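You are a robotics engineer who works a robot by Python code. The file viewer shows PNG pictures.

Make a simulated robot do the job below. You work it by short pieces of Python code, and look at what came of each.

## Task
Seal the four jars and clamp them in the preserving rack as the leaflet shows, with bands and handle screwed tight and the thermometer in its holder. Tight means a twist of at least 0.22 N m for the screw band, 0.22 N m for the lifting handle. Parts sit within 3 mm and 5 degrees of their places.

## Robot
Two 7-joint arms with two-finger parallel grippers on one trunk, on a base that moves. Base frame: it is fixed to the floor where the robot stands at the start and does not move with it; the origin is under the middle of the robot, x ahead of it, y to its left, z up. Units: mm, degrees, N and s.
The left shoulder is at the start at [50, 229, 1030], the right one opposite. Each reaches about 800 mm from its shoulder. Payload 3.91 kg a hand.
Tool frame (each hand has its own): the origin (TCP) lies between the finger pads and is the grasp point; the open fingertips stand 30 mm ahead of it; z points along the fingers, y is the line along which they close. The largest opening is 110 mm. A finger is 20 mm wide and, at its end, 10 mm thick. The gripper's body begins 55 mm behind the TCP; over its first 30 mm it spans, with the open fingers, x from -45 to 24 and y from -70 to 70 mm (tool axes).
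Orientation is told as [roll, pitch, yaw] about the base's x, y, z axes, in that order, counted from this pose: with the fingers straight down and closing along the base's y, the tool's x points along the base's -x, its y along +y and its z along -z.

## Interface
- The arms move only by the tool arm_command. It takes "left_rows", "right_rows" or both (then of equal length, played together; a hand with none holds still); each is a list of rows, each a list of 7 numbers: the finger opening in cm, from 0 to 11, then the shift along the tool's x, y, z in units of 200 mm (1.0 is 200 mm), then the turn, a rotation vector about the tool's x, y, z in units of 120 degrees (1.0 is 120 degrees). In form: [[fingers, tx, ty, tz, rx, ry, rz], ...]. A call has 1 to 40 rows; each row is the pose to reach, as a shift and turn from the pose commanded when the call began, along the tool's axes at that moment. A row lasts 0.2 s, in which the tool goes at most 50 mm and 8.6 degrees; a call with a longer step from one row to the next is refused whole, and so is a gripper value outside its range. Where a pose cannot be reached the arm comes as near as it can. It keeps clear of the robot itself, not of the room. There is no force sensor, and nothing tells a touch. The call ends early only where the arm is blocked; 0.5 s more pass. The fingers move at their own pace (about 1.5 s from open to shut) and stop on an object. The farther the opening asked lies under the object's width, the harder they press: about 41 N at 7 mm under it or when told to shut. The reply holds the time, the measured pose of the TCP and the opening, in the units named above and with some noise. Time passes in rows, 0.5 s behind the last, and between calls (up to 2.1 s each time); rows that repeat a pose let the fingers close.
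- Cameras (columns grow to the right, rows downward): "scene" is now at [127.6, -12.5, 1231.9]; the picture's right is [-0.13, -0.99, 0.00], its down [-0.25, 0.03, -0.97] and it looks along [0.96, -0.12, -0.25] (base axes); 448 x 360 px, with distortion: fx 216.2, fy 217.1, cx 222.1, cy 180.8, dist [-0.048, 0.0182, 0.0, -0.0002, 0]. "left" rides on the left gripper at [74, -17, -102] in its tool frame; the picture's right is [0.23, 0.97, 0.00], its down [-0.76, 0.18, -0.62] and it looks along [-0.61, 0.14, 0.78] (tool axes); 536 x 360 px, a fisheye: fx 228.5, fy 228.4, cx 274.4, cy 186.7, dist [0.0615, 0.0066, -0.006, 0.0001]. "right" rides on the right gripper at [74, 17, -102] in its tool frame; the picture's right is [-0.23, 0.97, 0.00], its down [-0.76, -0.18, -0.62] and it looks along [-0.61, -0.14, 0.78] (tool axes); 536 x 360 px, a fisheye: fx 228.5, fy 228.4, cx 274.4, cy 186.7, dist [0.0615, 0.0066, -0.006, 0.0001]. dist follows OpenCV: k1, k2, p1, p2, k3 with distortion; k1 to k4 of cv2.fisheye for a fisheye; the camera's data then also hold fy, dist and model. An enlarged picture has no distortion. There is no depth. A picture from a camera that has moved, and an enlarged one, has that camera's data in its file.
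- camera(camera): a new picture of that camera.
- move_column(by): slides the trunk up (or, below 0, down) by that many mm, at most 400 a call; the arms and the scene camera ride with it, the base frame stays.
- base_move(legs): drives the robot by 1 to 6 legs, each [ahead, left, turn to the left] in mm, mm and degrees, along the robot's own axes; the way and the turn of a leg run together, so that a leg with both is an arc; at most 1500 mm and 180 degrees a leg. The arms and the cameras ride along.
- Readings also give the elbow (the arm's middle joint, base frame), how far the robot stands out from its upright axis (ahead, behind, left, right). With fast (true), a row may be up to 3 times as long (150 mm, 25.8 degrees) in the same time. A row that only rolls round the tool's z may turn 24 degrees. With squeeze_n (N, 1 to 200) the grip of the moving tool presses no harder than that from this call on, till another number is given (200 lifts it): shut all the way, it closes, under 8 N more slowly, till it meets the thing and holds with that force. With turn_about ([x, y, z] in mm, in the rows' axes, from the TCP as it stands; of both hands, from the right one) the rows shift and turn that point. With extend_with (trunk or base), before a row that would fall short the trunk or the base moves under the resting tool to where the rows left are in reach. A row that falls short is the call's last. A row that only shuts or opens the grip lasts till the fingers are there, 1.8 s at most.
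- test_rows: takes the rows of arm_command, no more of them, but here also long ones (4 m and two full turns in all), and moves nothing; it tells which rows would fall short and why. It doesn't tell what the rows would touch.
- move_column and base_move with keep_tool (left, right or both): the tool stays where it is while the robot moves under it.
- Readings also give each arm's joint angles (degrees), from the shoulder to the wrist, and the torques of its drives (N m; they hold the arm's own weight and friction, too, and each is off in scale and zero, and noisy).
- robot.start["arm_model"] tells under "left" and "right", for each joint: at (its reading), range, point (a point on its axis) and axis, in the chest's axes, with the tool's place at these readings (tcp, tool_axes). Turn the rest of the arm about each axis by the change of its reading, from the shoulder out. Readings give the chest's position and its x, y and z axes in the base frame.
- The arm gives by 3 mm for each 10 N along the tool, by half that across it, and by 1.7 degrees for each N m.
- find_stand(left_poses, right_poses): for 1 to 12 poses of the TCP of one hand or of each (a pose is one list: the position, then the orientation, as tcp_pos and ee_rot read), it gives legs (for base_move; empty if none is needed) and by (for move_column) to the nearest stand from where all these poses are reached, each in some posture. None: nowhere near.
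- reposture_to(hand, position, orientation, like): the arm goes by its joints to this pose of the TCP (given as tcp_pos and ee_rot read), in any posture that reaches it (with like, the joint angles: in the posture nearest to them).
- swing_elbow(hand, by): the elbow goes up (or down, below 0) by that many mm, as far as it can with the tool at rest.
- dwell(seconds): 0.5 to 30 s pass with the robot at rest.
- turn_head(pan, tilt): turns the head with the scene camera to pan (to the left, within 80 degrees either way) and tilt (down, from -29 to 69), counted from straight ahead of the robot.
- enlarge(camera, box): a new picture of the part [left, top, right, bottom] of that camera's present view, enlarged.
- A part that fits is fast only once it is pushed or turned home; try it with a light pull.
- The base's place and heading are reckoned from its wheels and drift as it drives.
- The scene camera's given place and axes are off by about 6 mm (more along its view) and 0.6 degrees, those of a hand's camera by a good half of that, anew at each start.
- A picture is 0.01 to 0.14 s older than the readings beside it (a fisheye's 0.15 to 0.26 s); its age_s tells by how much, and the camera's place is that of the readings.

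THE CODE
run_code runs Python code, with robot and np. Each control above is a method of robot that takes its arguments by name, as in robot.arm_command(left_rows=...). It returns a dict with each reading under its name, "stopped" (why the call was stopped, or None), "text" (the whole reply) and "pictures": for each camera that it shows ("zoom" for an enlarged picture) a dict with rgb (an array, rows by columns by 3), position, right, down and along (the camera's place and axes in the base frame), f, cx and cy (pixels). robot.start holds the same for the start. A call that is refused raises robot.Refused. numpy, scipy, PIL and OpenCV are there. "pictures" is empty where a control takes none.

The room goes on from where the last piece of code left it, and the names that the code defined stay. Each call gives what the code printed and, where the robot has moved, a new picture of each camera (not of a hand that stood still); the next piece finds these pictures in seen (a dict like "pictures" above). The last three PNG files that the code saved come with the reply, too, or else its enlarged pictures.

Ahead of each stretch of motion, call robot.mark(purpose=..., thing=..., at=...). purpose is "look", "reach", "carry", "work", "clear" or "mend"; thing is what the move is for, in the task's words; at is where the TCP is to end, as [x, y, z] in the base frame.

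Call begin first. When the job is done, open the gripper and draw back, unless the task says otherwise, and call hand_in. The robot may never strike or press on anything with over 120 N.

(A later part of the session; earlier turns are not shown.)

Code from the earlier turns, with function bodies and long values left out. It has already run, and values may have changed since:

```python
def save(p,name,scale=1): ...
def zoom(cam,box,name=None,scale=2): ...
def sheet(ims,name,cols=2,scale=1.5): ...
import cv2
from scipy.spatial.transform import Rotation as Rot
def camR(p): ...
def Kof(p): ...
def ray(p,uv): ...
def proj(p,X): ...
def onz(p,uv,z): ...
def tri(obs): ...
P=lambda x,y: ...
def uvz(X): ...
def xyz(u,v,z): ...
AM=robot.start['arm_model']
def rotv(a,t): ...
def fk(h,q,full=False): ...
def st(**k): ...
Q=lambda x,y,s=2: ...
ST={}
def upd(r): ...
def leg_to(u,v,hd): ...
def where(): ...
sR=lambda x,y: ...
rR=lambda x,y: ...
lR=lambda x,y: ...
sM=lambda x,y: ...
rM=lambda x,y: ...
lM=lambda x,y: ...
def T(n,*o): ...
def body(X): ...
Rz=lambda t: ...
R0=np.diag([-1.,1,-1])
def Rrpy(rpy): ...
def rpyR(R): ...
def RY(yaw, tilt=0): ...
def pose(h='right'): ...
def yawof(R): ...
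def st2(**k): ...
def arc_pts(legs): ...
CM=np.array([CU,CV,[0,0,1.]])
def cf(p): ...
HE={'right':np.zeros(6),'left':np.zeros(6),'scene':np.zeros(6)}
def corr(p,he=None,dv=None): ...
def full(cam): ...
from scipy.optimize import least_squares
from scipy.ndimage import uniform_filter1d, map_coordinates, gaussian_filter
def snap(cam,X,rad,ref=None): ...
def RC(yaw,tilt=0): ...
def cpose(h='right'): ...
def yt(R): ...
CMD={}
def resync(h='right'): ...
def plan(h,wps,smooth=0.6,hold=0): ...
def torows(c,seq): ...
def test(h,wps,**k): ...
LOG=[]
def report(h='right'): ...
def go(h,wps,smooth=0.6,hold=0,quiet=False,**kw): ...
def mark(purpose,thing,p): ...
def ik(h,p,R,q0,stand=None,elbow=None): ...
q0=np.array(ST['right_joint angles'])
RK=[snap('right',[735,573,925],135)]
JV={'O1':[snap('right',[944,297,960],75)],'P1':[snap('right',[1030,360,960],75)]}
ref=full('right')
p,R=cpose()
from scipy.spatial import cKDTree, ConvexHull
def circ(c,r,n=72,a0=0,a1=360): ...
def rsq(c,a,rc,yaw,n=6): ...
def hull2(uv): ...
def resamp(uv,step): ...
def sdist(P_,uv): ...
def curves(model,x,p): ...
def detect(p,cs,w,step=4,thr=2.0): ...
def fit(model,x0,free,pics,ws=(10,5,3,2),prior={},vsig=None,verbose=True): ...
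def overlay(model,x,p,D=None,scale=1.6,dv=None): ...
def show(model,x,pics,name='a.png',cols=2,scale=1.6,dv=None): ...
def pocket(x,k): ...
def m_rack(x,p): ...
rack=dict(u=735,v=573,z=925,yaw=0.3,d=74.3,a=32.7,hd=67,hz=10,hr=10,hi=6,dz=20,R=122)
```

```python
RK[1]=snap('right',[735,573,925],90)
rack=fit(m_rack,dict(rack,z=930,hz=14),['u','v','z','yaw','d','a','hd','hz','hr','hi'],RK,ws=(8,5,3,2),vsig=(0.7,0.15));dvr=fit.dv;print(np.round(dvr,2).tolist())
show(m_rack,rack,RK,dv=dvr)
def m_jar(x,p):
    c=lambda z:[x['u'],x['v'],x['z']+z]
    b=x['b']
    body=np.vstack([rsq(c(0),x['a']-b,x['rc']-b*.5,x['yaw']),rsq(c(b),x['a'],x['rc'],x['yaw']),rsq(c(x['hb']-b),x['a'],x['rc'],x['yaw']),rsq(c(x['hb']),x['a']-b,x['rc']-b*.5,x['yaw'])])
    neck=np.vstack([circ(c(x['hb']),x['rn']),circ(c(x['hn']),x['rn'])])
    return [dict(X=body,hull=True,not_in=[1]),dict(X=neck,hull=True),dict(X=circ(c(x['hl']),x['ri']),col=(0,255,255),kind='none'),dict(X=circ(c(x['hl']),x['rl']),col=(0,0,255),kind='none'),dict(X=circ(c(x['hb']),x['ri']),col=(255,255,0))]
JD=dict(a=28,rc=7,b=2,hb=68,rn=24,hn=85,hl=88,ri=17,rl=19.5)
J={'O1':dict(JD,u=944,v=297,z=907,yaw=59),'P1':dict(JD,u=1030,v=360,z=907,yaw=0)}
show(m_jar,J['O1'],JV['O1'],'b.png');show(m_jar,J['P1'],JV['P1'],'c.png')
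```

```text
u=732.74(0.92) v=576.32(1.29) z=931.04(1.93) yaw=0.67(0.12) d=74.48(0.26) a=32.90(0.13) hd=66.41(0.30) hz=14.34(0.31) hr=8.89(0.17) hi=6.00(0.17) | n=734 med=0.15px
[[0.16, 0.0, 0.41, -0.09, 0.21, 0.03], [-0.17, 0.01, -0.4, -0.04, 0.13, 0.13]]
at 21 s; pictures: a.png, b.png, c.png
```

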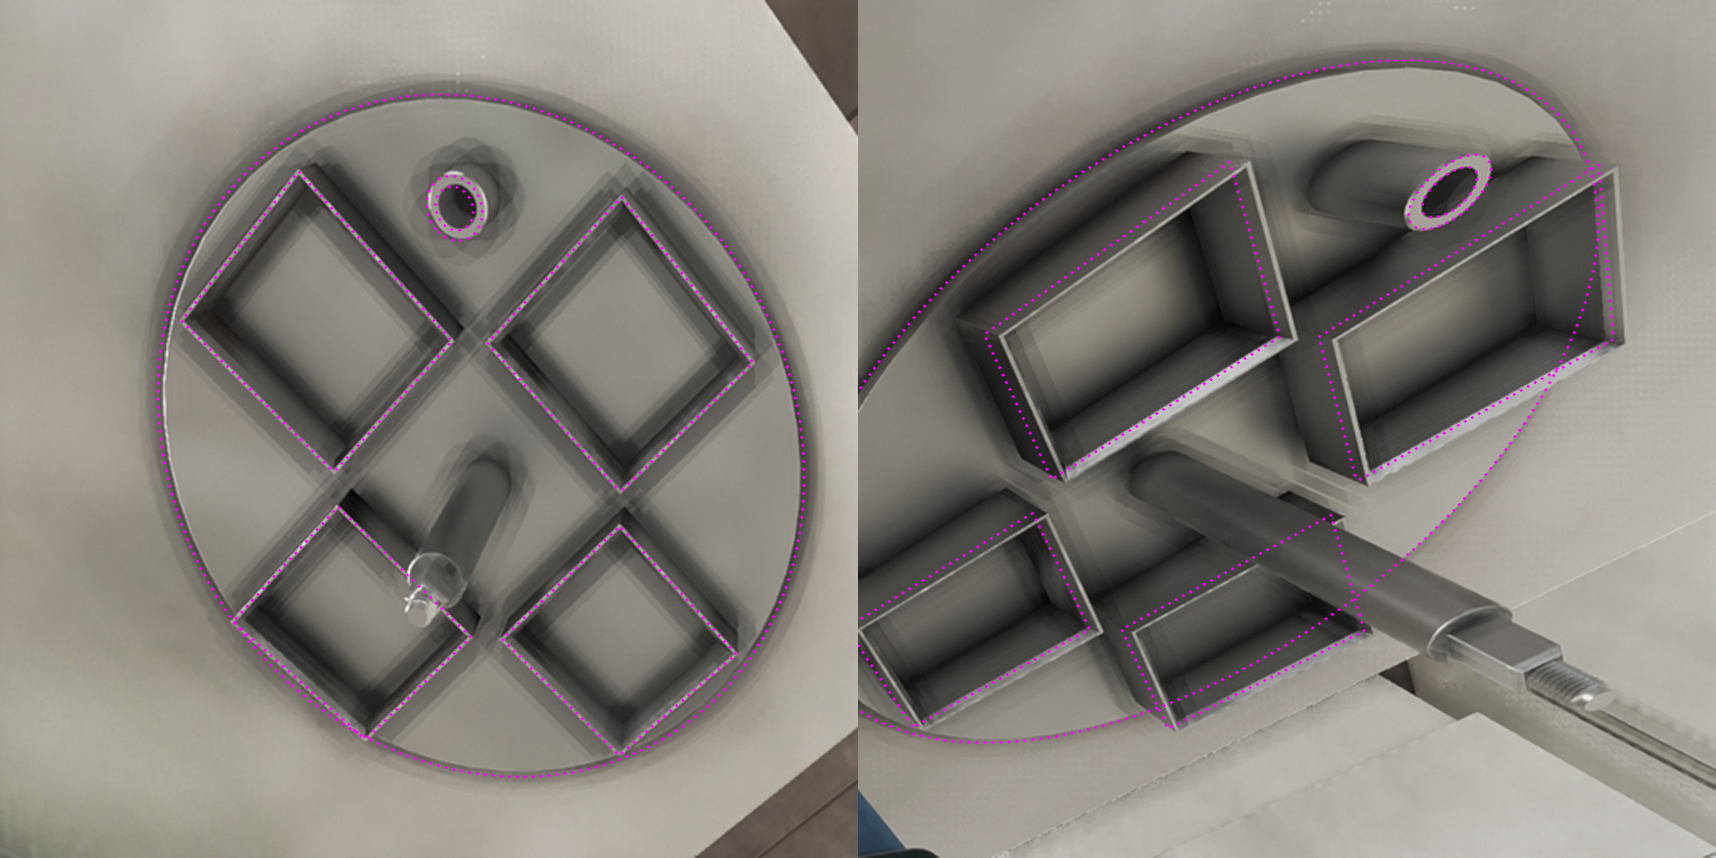

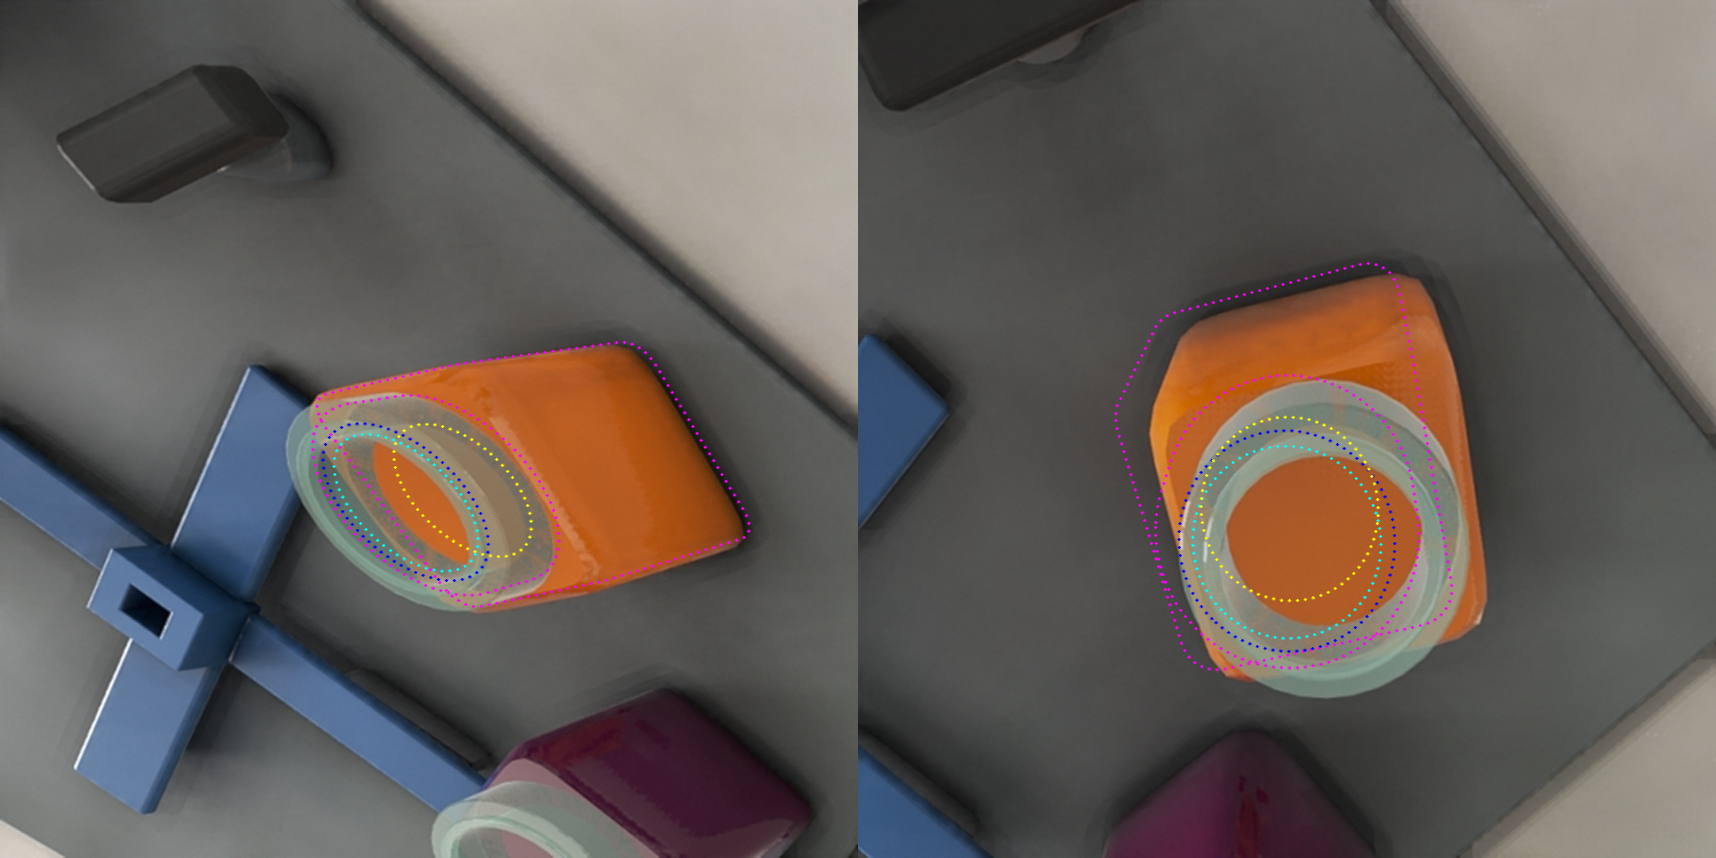

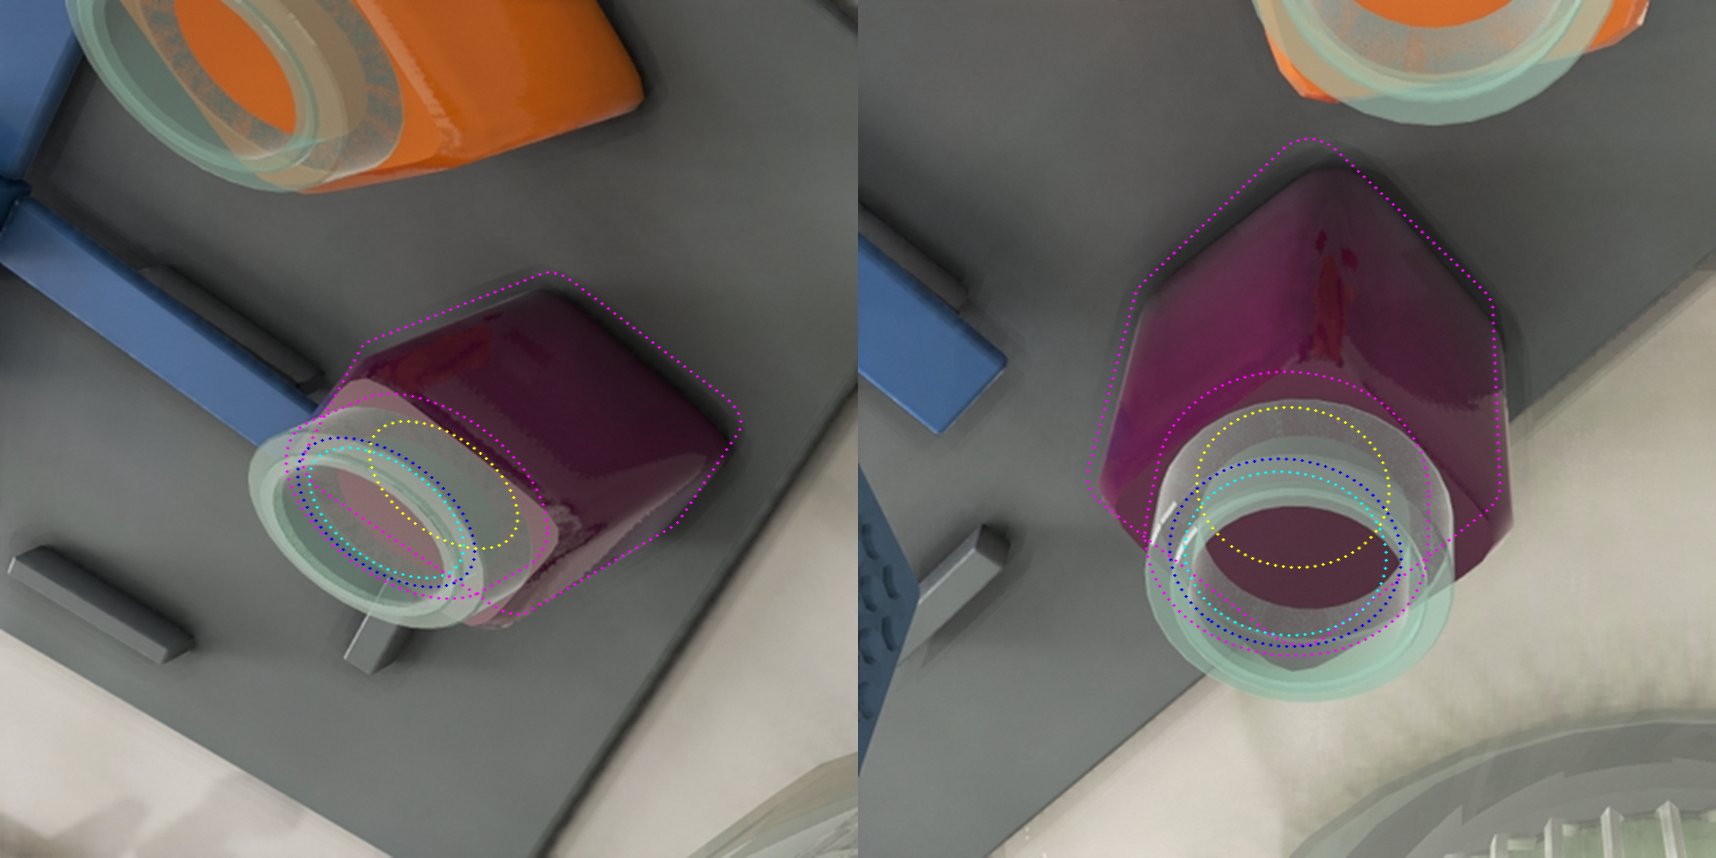

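```python
rack=fit(m_rack,dict(rack,z=935,hz=10,u=731,v=575),['u','v','z','yaw','d','a','hd','hz','hr','hi'],RK,ws=(8,5,3,2),vsig=(0.7,0.15));dvr=fit.dv;print(np.round(dvr,2).tolist())
show(m_rack,rack,RK,dv=dvr)
def m_jar(x,p):
    c=lambda z:[x['u'],x['v'],x['z']+z]
    b=x['b']
    body=np.vstack([rsq(c(0),x['a']-b,x['rc']-b*.5,x['yaw']),rsq(c(b),x['a'],x['rc'],x['yaw']),rsq(c(x['hb']-b),x['a'],x['rc'],x['yaw']),rsq(c(x['hb']),x['a']-b,x['rc']-b*.5,x['yaw'])])
    neck=np.vstack([circ(c(x['hb']),x['rn']),circ(c(x['hn']),x['rn'])])
    return [dict(X=body,hull=True,not_in=[1],thr=4),dict(X=neck,hull=True,thr=4),dict(X=circ(c(x['hl']),x['ri']),col=(0,255,255),kind='none'),dict(X=circ(c(x['hl']),x['rl']),col=(0,0,255),kind='none'),dict(X=circ(c(x['hb']),x['ri']),col=(255,255,0),kind='none')]
for n,a,b in [('O1',(380,505),(1325,555)),('P1',(365,528),(1299,582))]:
    X,e=tri([(JV[n][0],Q(*a,1.6)),(JV[n][1],Q(b[0]-857,b[1],1.6))]);print(n,X,e)
    J[n].update(u=X[0],v=X[1],z=X[2]-86)
    J[n]=fit(m_jar,J[n],['u','v','z','yaw'],JV[n],ws=(12,8),vsig=(0.7,0.15))
    J[n]=fit(m_jar,J[n],['u','v','z','yaw','a','rc','hb','rn','hn'],JV[n],ws=(8,5,3,2),vsig=(0.7,0.15));print(np.round(fit.dv,2).tolist())
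    show(m_jar,J[n],JV[n],dict(O1='b.png',P1='c.png')[n],dv=fit.dv)
```

```text
u=730.41(0.83) v=575.92(1.16) z=936.26(1.69) yaw=0.55(0.11) d=73.72(0.24) a=32.51(0.11) hd=66.77(0.27) hz=9.99(0.30) hr=7.37(0.22) hi=7.37(0.22) | n=999 med=0.18px
[[0.29, -0.14, 0.64, -0.08, 0.19, 0.15], [-0.31, 0.15, -0.63, 0.02, 0.29, 0.11]]
O1 [ 936.7  299.8 1010.7] [0.4, 0.4]
u=935.16(0.85) v=300.55(0.85) z=926.47(0.73) yaw=58.31(0.29) | n=554 med=2.09px
u=939.76(1.02) v=301.99(0.82) z=913.95(1.67) yaw=58.25(0.32) a=28.68(0.12) rc=10.11(0.56) hb=69.40(0.50) rn=25.81(0.14) hn=86.54(0.45) | n=508 med=0.14px
[[0.22, -0.16, 0.44, -0.04, 0.22, 0.11], [-0.23, 0.17, -0.43, 0.0, 0.0, 0.0]]
P1 [1027.1  361.2 1005.3] [0.8, 0.8]
u=1029.36(0.88) v=362.59(0.90) z=912.60(0.75) yaw=-5.99(0.29) | n=488 med=1.14px
u=1030.41(1.42) v=363.72(0.97) z=904.38(2.13) yaw=-4.76(0.41) a=26.86(0.24) rc=2.60(0.73) hb=77.10(0.76) rn=25.95(0.16) hn=88.84(0.67) | n=412 med=0.43px
[[0.23, -0.08, 0.51, -0.0, 0.22, 0.04], [-0.24, 0.09, -0.5, 0.06, 0.02, 0.04]]
at 21 s; pictures: a.png, b.png, c.png
```

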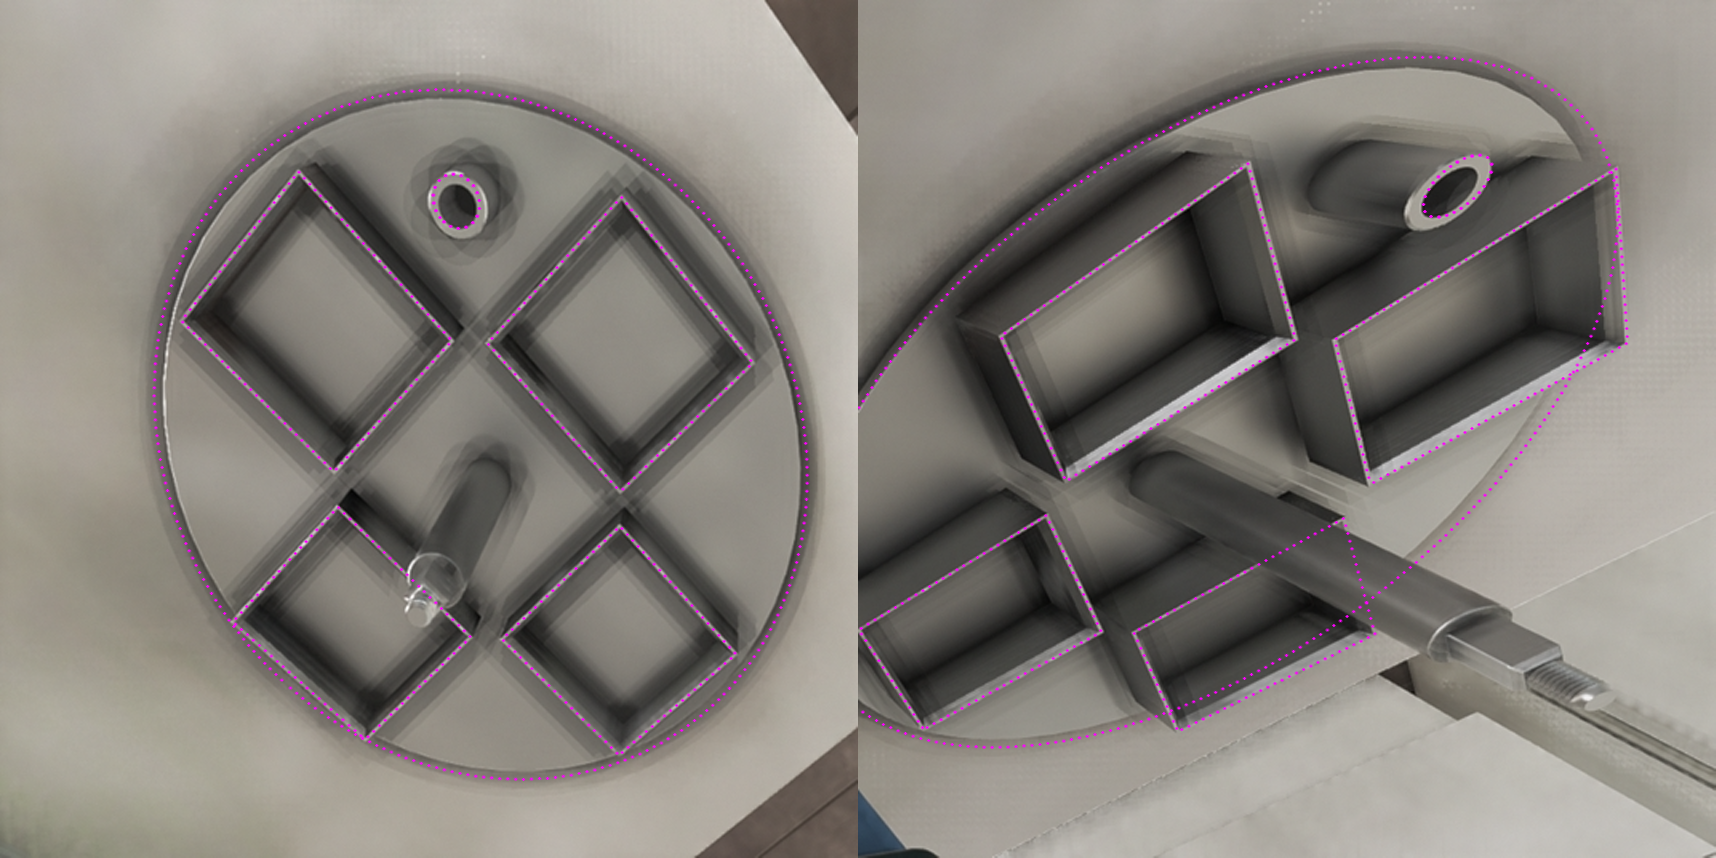

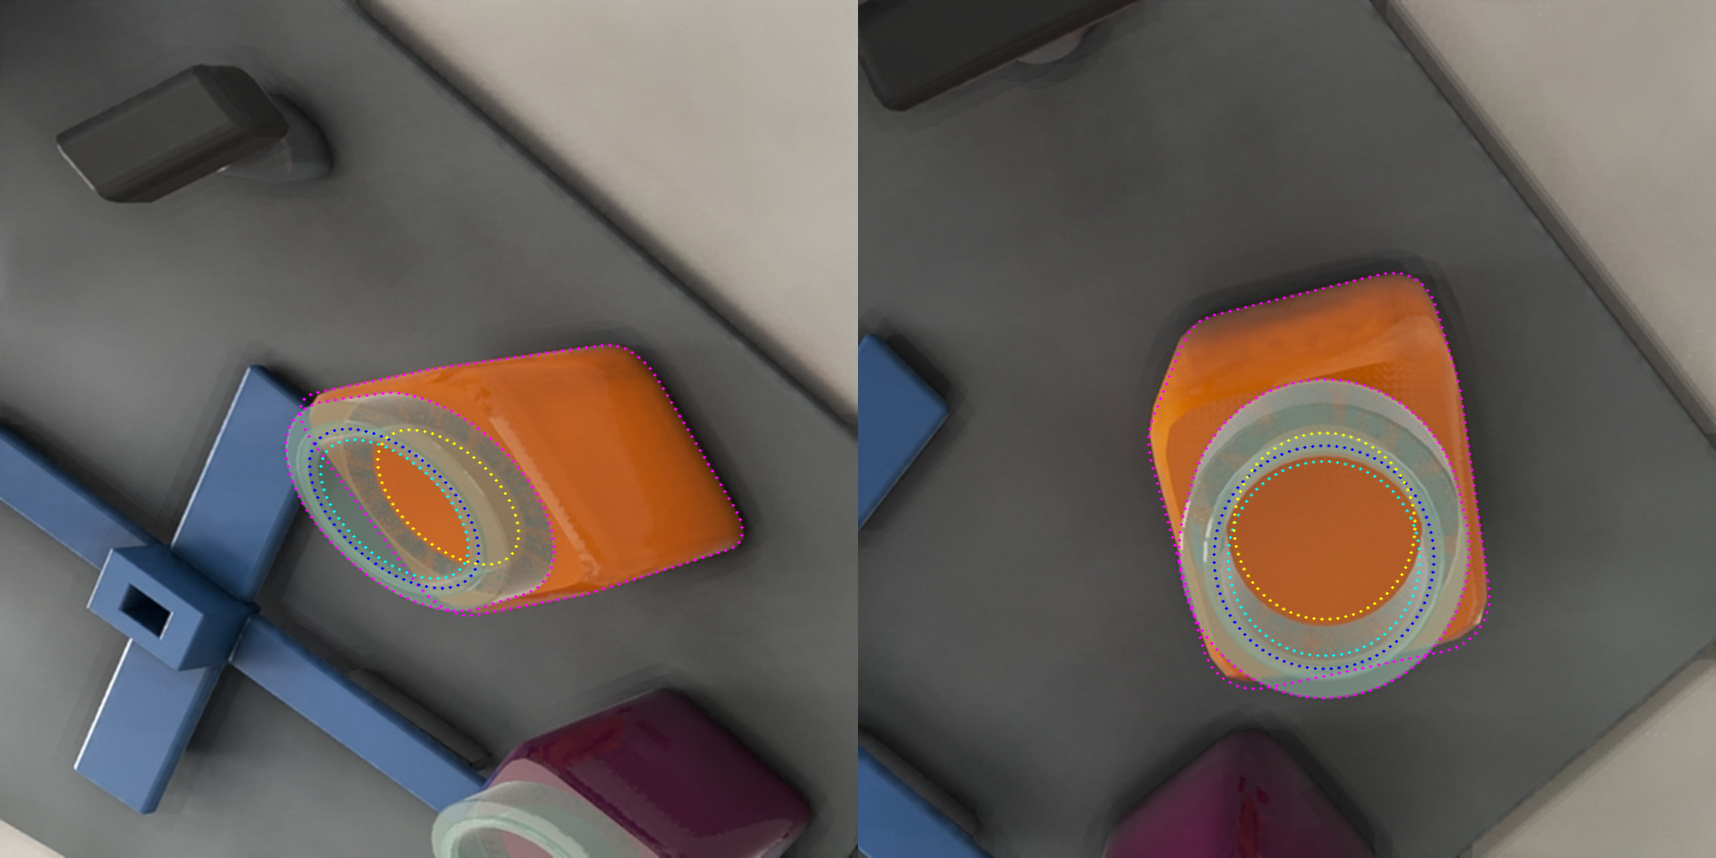

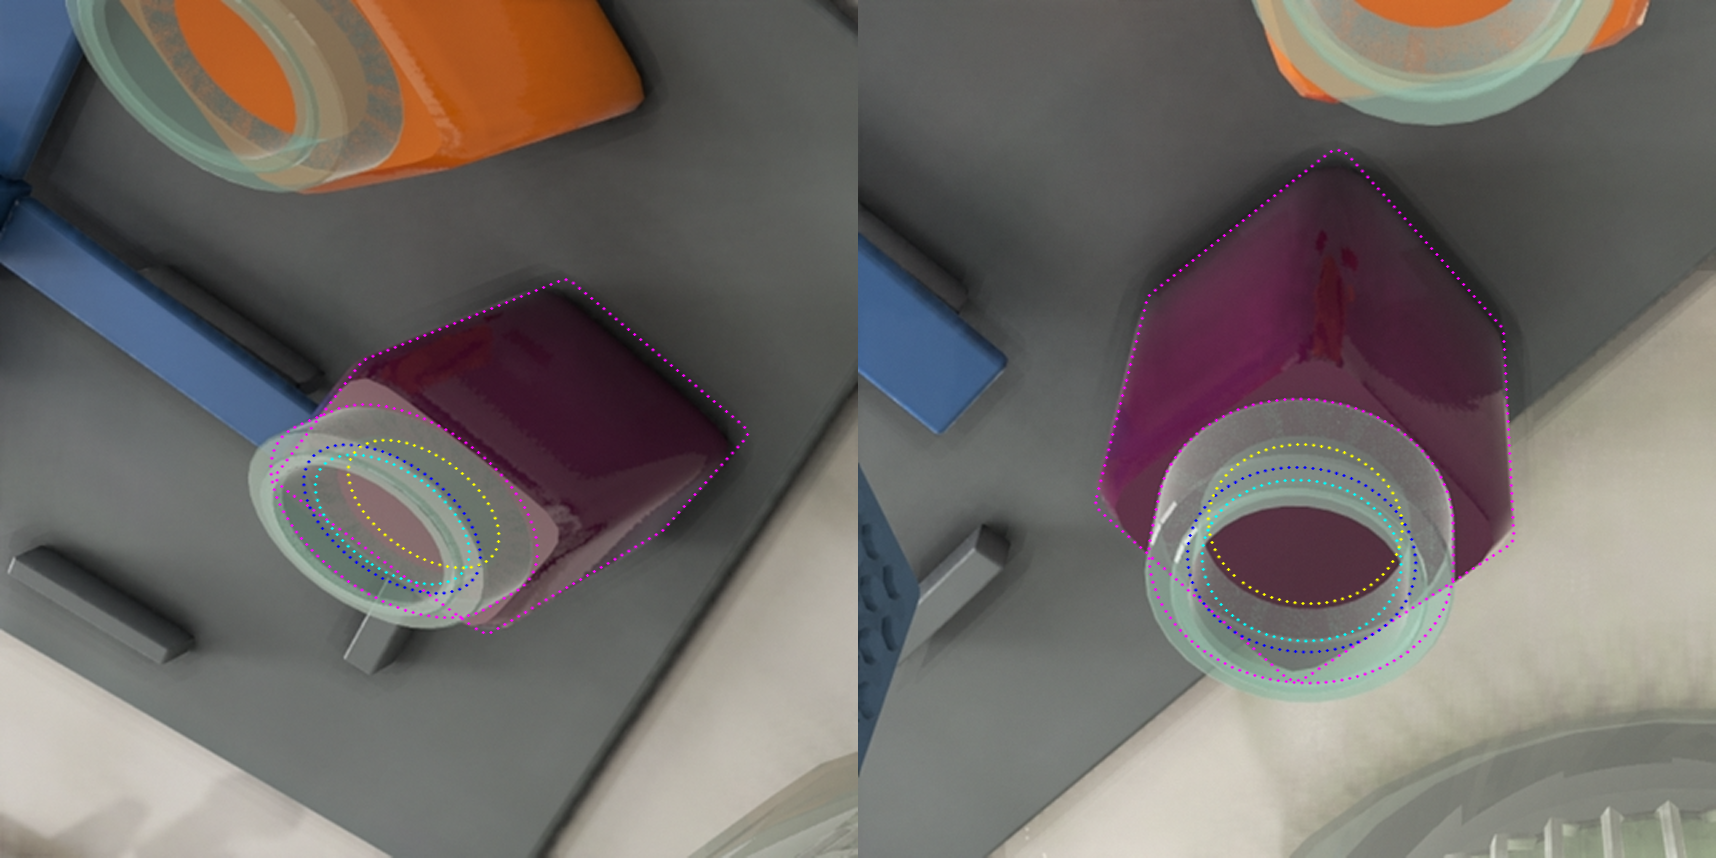

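```python
ref=full('right')
CAMT={'right':(np.array([74.,17,-102]),np.array([[-0.23,0.97,0],[-0.76,-0.18,-0.62],[-0.61,-0.14,0.78]]).T),'left':(np.array([74.,-17,-102]),None)}
# exact nominal axes: turned 13.1 deg about z, pitched 38.5 deg
def nomR(s):
    a=np.radians(13.1)*s;t=np.radians(38.5)
    r=np.array([-np.sin(a),np.cos(a),0]);al=np.array([-np.cos(a)*np.sin(t),-np.sin(a)*np.sin(t),np.cos(t)]);return np.array([r,np.cross(al,r),al]).T
for e in LOG: pass
p,R=cpose();print(np.round(R.T@camR(ref),4).tolist(),np.round(nomR(1),4).tolist())
CAMT={'right':(np.array([74.,17,-102]),nomR(1)),'left':(np.array([74.,-17,-102]),nomR(-1))}
def toolof(p):
    t,Rc=CAMT[p['cam']];R=camR(p)@Rc.T;return p['position']-R@t,R
def intool(p):
    q=dict(p);t,Rc=CAMT[p['cam']];q['position']=t;q['right'],q['down'],q['along']=Rc.T;return q
FG=[]
def fingers(h='right'):
    ref=full(h);p,R=toolof(ref);w=ST[h+'_width'];out=[]
    for s in(-1,1):
        z=intool(snap(h,p+R@[0,s*w/2,12],30,ref));z['w']=w;z['s']=s;out.append(z)
    return out
FG+=fingers()
def m_fing(x,p):
    y=p['s']*p['w']/2
    return [dict(X=np.array([[-10,y,-20],[-10,y,30],[10,y,30],[10,y,-20]],float),kind='none')]
show(m_fing,{},FG,scale=1.7)
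```

```text
[[-0.2267, -0.7599, -0.6091], [0.974, -0.1794, -0.1387], [-0.0039, -0.6247, 0.7808]] [[-0.2267, -0.7622, -0.6063], [0.974, -0.1774, -0.1411], [0.0, -0.6225, 0.7826]]
at 21 s; pictures: a.png
```

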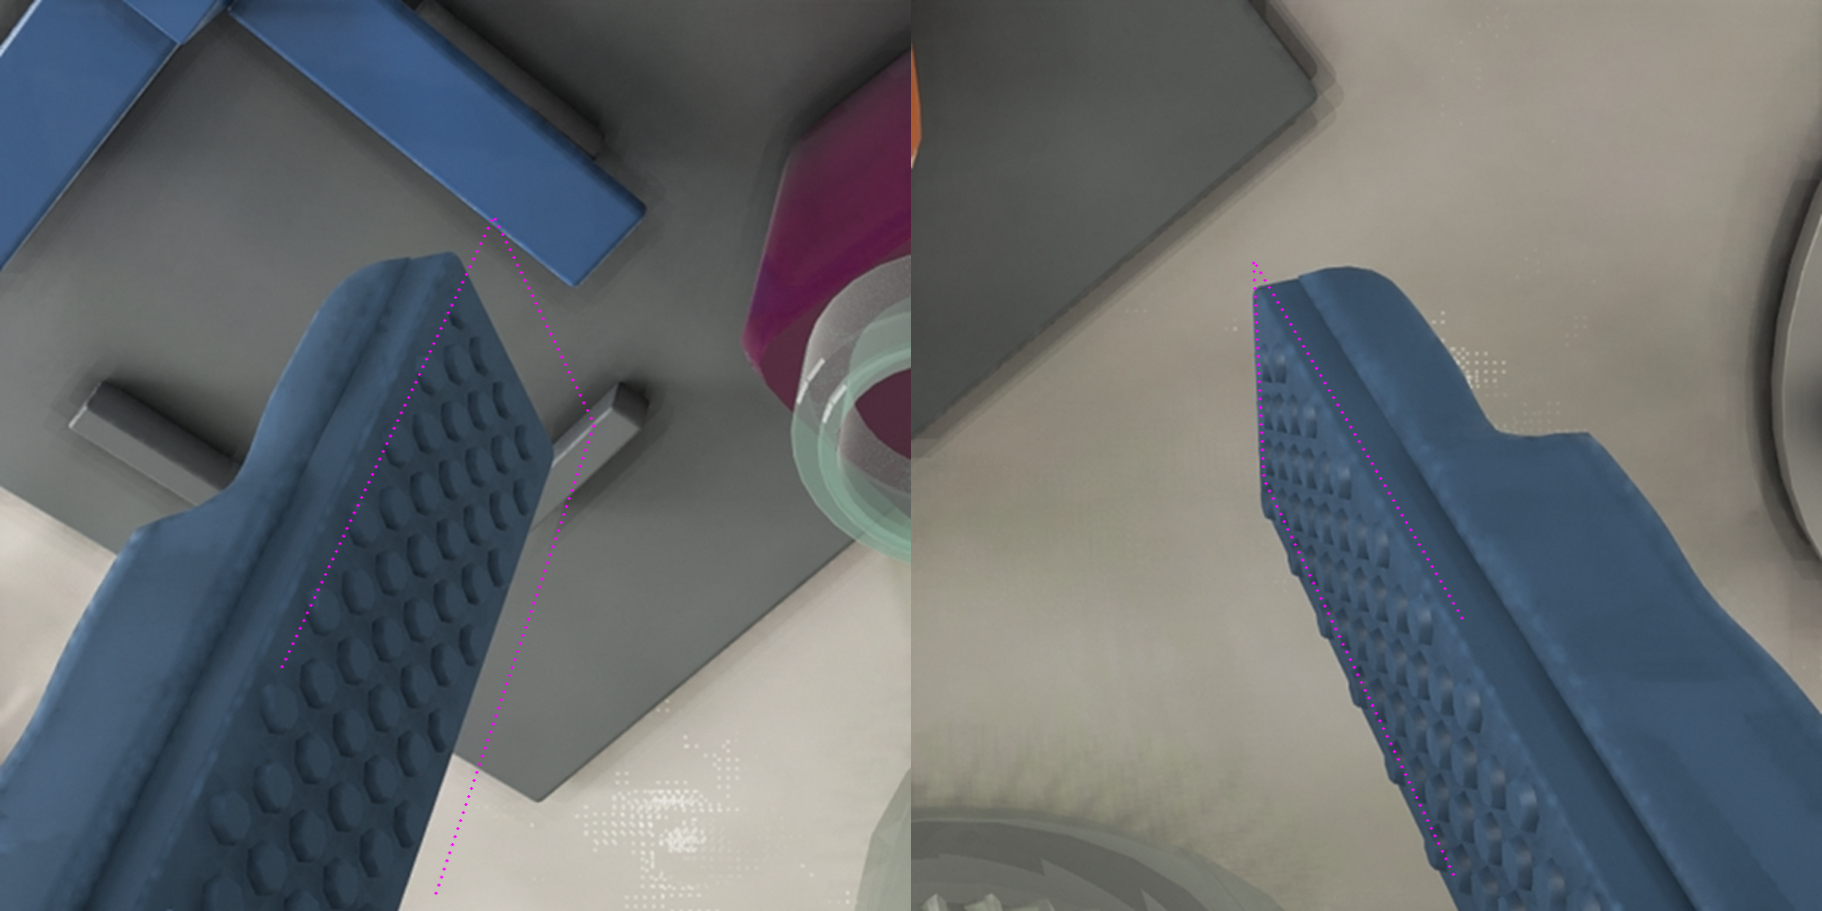

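```python
def jointfit(items,x0,free,ws=(6,3,2),prior={},vsig=(0.7,0.15),cam='right',verbose=True,dv0=None):
    # items: (model, prefix, pic); x holds 'prefix.key' and shared keys, and h0..h5
    x=dict(x0);ts=sorted({p['t'] for m,pre,p in items if 's' not in p});dv=np.array([(dv0 or {}).get(t,np.zeros(6)) for t in ts]).reshape(-1,6)
    def sub(y,pre):
        d={}
        for q in pre: d.update({k[len(q)+1:]:v for k,v in y.items() if k.startswith(q+'.')})
        return d
    def cs(y,d,it):
        m,pre,p=it;he=np.array([y['h%d'%i] for i in range(6)])
        return curves(m,sub(y,pre),corr(p,he=he,dv=None if 's' in p else d[ts.index(p['t'])]))
    nf=len(free)
    for w in ws:
        D=[detect(it[2],cs(x,dv,it),w,step=5) for it in items];c=max(0.6,w/4)
        def ri(z,i):
            y=dict(x,**dict(zip(free,z)));d=z[nf:].reshape(-1,6)
            r=[sdist(P_,f['uv']) for f,P_ in zip(cs(y,d,items[i]),D[i]) if len(P_)];r=np.concatenate(r) if r else np.zeros(0)
            return np.sign(r)*c*np.sqrt(np.log1p((r/c)**2))*0.5
        def rp(z):
            y=dict(x,**dict(zip(free,z)));return np.r_[[(y[k]-m)/s for k,(m,s) in prior.items()],(z[nf:].reshape(-1,6)/np.repeat(vsig,3)).ravel()]
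        dep=[]
        for m,pre,p in items:
            d=[j for j,k in enumerate(free) if k.split('.')[0] in pre or '.' not in k]
            if 's' not in p: d+=list(range(nf+6*ts.index(p['t']),nf+6*ts.index(p['t'])+6))
            dep.append(d)
        res=lambda z:np.concatenate([ri(z,i) for i in range(len(items))]+[rp(z)])
        def jac(z):
            B=[];I=np.eye(len(z))*1e-3
            for i in range(len(items)):
                r0=ri(z,i);M=np.zeros((len(r0),len(z)))
                for j in dep[i]: M[:,j]=(ri(z+I[j],i)-r0)/1e-3
                B.append(M)
            r0=rp(z);B.append(np.array([(rp(z+I[j])-r0)/1e-3 for j in range(len(z))]).T);return np.vstack(B)
        z0=np.r_[[x[k] for k in free],dv.ravel()]
        s=least_squares(lambda z:res(z0+z),np.zeros(len(z0)),jac=lambda z:jac(z0+z),max_nfev=10);z=z0+s.x
        x.update(zip(free,map(float,z)));dv=z[nf:].reshape(-1,6)
    sd=np.sqrt(np.diag(np.linalg.pinv(s.jac.T@s.jac)))
    if verbose:
        print(' '.join(f'{k}={x[k]:.2f}({e:.2f})' for k,e in zip(free,sd)))
        print('med px',[round(float(np.median(np.abs(ri(z,i))))*2,2) if len(ri(z,i)) else None for i in range(len(items))])
        for t,d in zip(ts,dv): print('  view',t,np.round(d,2).tolist())
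    jointfit.dv=dict(zip(ts,dv));jointfit.sub=sub
    return x
def jshow(items,x,name='a.png',cols=2,scale=1.6):
    he=np.array([x['h%d'%i] for i in range(6)]);ims=[]
    for m,pre,p in items:
        d=he-HE[p['cam']]+(0 if 's' in p else jointfit.dv.get(p['t'],0))
        ims.append(overlay(m,jointfit.sub(x,pre),p,scale=scale,dv=d))
    sheet(ims,name,cols,1)
def m_fing(x,p):
    s=p['s'];y=s*(p['w']/2+x['dl']);hw=x['hw']
    return [dict(X=np.array([[-hw+1.5,y,30],[hw-1.5,y,30]])),dict(X=np.array([[-hw,y,-20],[-hw,y,28]]),kind='edge' if s<0 else 'none'),
            dict(X=np.array([[hw-x['rr'],y+s*0.8,30-x['rr']],[hw-x['rr'],y+s*3.5,30-x['rr']]])),dict(X=np.array([[hw,y,-20],[hw,y,28]]),kind='none',col=(255,255,0))]
from scipy.optimize import least_squares
cl=[(0,(455,250),10),(0,(555,457),-10),(1,(1254-911,286),10),(1,(1262-911,507),-10)]
def f(h):
    return np.r_[np.concatenate([proj(corr(FG[i],he=h[:6]),[xx*h[7]/10,FG[i]['s']*(45+h[6]),30])-Q(*uv,1.7) for i,uv,xx in cl]),h[:3]/3,h[3:6]/0.35,(h[6]-.5)/.5,(h[7]-10)/.3]
s=least_squares(f,np.r_[np.zeros(7),10]);print(np.round(s.x,2).tolist(),s.fun)
G={'h%d'%i:s.x[i] for i in range(6)};G.update({'fg.dl':s.x[6],'fg.hw':s.x[7],'fg.rr':0.3})
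G.update({'rk.'+k:v for k,v in rack.items()});G['rk.hr']=9;G['rk.hi']=6
G.update({'jd.'+k:J['O1'][k] for k in JD});G.update({'O1.'+k:J['O1'][k] for k in('u','v','z','yaw')})
IT=[(m_fing,['fg'],p) for p in FG]
jointfit.dv={};
G=jointfit(IT,G,['h%d'%i for i in range(6)]+['fg.dl','fg.hw'],prior={**{'h%d'%i:(0,3 if i<3 else .35) for i in range(6)},'fg.dl':(.5,.5),'fg.hw':(10,.3)})
jshow(IT,G,scale=1.7)
t,Rc=CAMT['right'];print('camera in tool',t+Rc@[G['h0'],G['h1'],G['h2']])
```

```text
[1.1, -2.32, 2.28, 0.17, 0.18, -0.1, 0.77, 9.94] [-0.9 -0.3  1.   0.2 -0.5  0.7  0.5 -0.6  0.4 -0.8  0.8  0.5  0.5 -0.3  0.5 -0.2]
h0=0.64(0.55) h1=-2.52(0.79) h2=2.18(1.37) h3=-0.08(0.29) h4=0.37(0.19) h5=0.01(0.10) fg.dl=0.77(0.42) fg.hw=9.93(0.13)
med px [0.08, 0.11]
camera in tool [ 74.5  17.8 -98.7]
at 21 s; pictures: a.png
```

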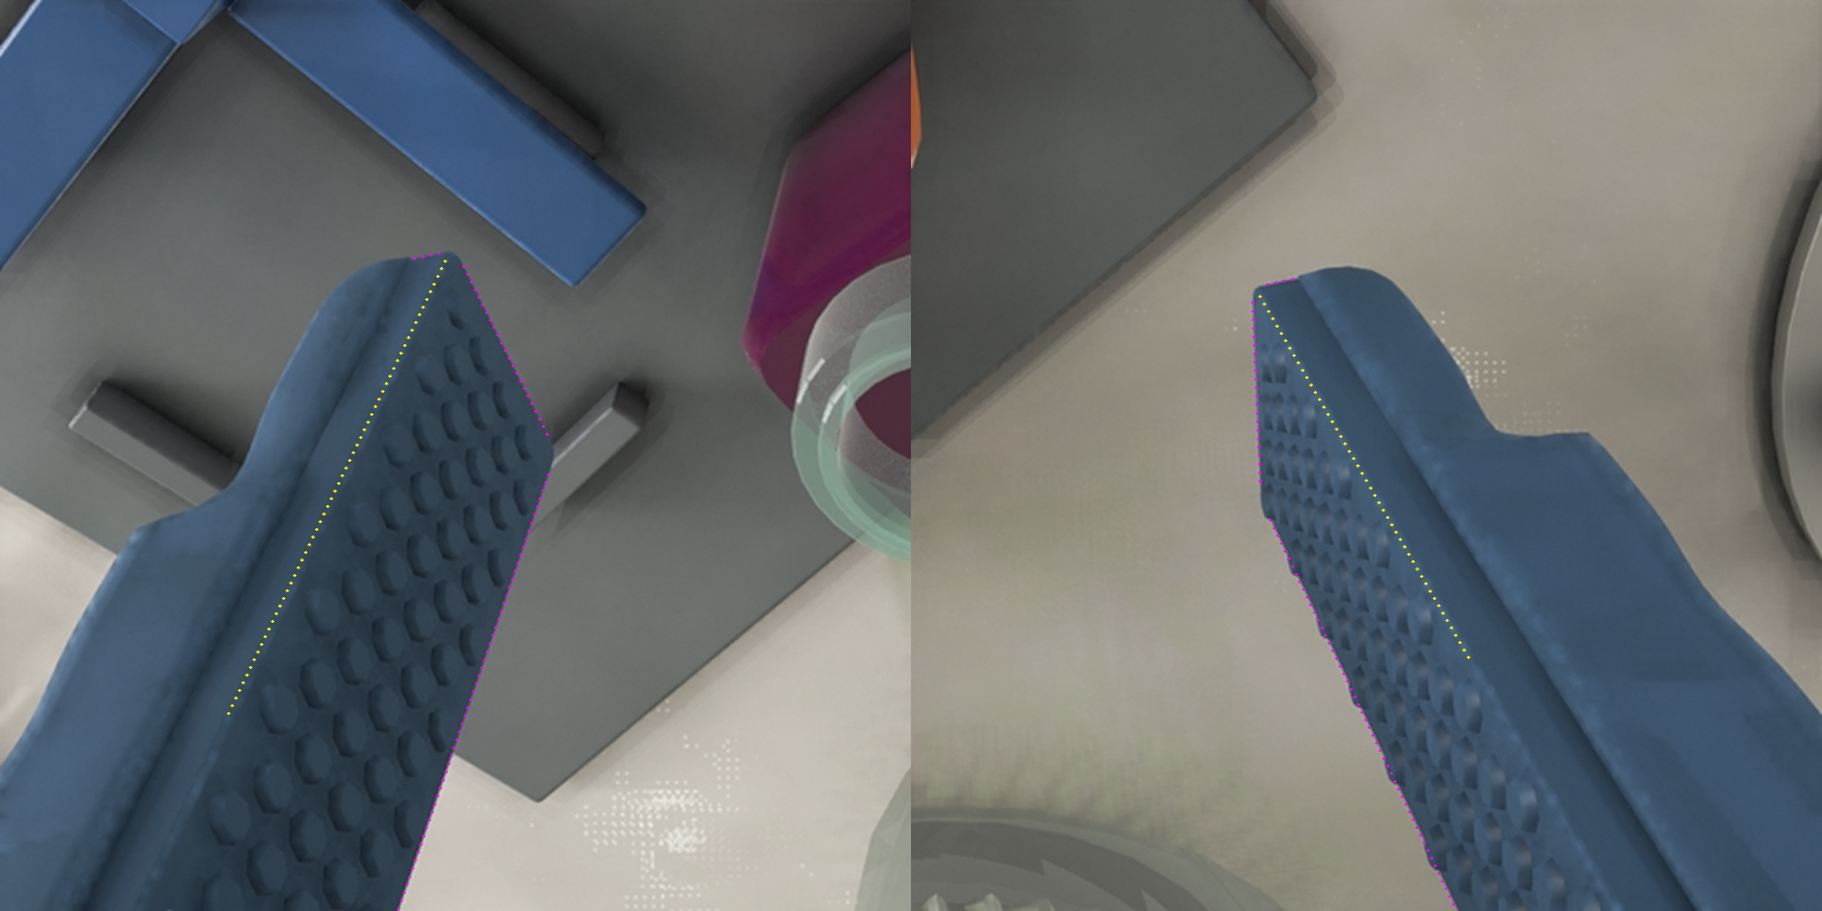

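```python
HP={**{'h%d'%i:(0,3 if i<3 else .35) for i in range(6)},'fg.dl':(.5,.5),'fg.hw':(10,.3)}
HK=['h%d'%i for i in range(6)]
def m_rack(x,p):
    fs=[dict(X=rsq([*pocket(x,k),x['z']],x['a'],0,x['yaw']),kind='ridge') for k in p.get('use','FLNR')]
    h=Rz(x['yaw'])@[-x['hd'],-x['hd'],0]+[x['u'],x['v'],x['z']+x['hz']]
    fs+=[dict(X=circ(h,x['hr'],36),kind=[-.33,-.33,-.33]),dict(X=circ(h,x['hi'],36),kind=[.33,.33,.33])]
    # normals of a ccw curve seen from above point inward in the picture: flip
    fs[-2]['kind']=[.33,.33,.33];fs[-1]['kind']=[-.33,-.33,-.33]
    return fs
IT=[(m_fing,['fg'],p) for p in FG]+[(m_rack,['rk'],p) for p in RK]+[(m_jar,['jd','O1'],p) for p in JV['O1']]
# start from consistent values under the new mounting
HE['right']=np.array([G[k] for k in HK])
rack=fit(m_rack,dict(rack,z=rack['z']-2,hr=9,hi=6),['u','v','z','yaw','d','a'],RK,ws=(6,3),vsig=(.7,.15))
J['O1']=fit(m_jar,dict(J['O1'],z=J['O1']['z']-3),['u','v','z','yaw'],JV['O1'],ws=(6,3),vsig=(.7,.15))
G.update({'rk.'+k:v for k,v in rack.items()});G.update({'O1.'+k:J['O1'][k] for k in('u','v','z','yaw')})
FR=HK+['fg.dl','fg.hw']+['rk.'+k for k in['u','v','z','yaw','d','a','hd','hz','hr','hi']]+['jd.'+k for k in['a','rc','hb','rn','hn']]+['O1.'+k for k in('u','v','z','yaw')]
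G=jointfit(IT,G,FR,ws=(4,3,2),prior=HP)
HE['right']=np.array([G[k] for k in HK]);print('camera in tool',t+Rc@HE['right'][:3])
jshow(IT[2:],G,scale=1.4)
```

```text
u=728.40(0.83) v=578.77(0.92) z=929.31(1.21) yaw=0.70(0.11) d=74.31(0.16) a=32.76(0.08) | n=1032 med=0.17px
u=938.22(0.85) v=303.62(0.83) z=910.08(0.74) yaw=58.53(0.36) | n=406 med=0.20px
h0=0.41(0.31) h1=-2.28(0.37) h2=2.22(1.37) h3=0.00(0.12) h4=0.45(0.11) h5=0.03(0.09) fg.dl=0.77(0.42) fg.hw=9.91(0.12) rk.u=728.08(0.97) rk.v=576.85(1.16) rk.z=932.18(1.83) rk.yaw=0.73(0.14) rk.d=73.88(0.20) rk.a=32.57(0.10) rk.hd=65.80(0.22) rk.hz=9.05(0.23) rk.hr=9.02(0.18) rk.hi=6.07(0.15) jd.a=28.68(0.12) jd.rc=9.64(0.57) jd.hb=69.57(0.55) jd.rn=25.84(0.14) jd.hn=86.44(0.48) O1.u=937.71(1.01) O1.v=303.79(0.91) O1.z=910.13(2.08) O1.yaw=58.40(0.35)
med px [0.04, 0.11, 0.11, 0.15, 0.12, 0.17]
  view 17.4 [0.02, -0.06, -0.04, -0.02, 0.02, 0.1]
  view 21.1 [0.01, 0.11, 0.06, 0.01, 0.02, -0.04]
camera in tool [ 74.3  17.5 -98.8]
at 21 s; pictures: a.png
```

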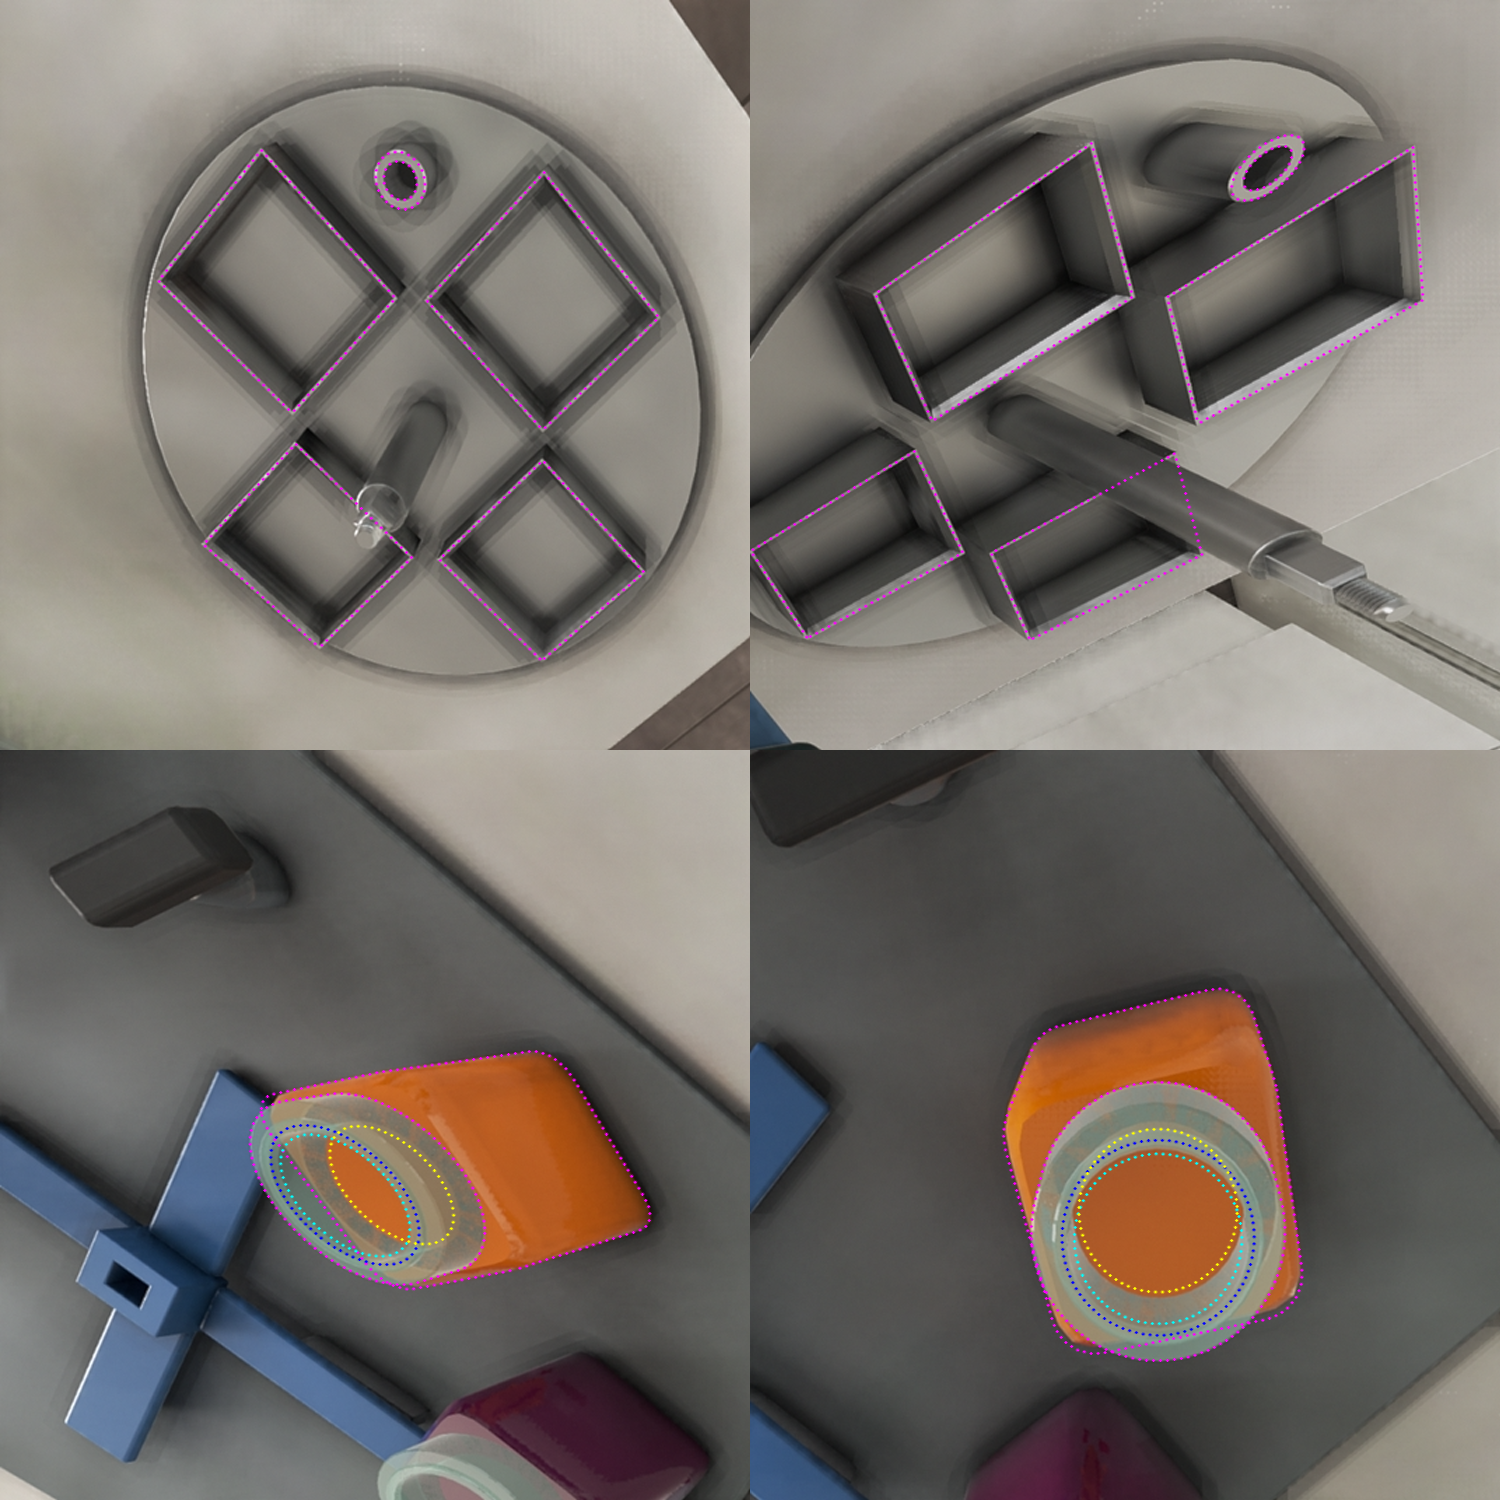

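```python
ref=full('right')
JV['P2']=[snap('right',[933,121,960],55,ref)];JV['O2']=[snap('right',[1065,86,960],55,ref)]
XV={'cross':[snap('right',[1090,226,915],90,ref)],'handle':[snap('right',[921,208,930],45,ref)],'th':[snap('right',[1187,95,990],70,ref)]}
sheet([JV['P2'][0],JV['O2'][0],XV['cross'][0],XV['handle'][0]],'a.png',scale=1.4)
p,R=toolof(ref);print(p,yt(R),CMD['right']['p'])
hz=snap('scene',p+[0,0,95],150);lz=snap('left',p+[0,0,95],200) if False else None
def m_hand(x,q):
    def box(x0,x1,y0,y1,z0,z1): return np.array([[a,b,c] for a in(x0,x1) for b in(y0,y1) for c in(z0,z1)])@R.T+p
    return [dict(X=box(-45,24,-70,70,-85,-55),hull=True),dict(X=box(73,75,16,18,-100,-98),hull=True,col=(255,255,0))]
show(m_hand,{},[hz],'b.png',cols=1,scale=2.5)
print(tri([(corr(RK[0]),Q(421,612,1.6)),(corr(RK[1]),Q(1598-857,701,1.6))]))
```

```text
[ 934.1  298.3 1151.7] (np.float64(59.198955541215675), np.float64(0.10745704150169243)) [ 935.  297. 1150.]
(array([ 727.5,  577.1, 1053.4]), [0.8, 0.8])
at 21 s; pictures: a.png, b.png
```

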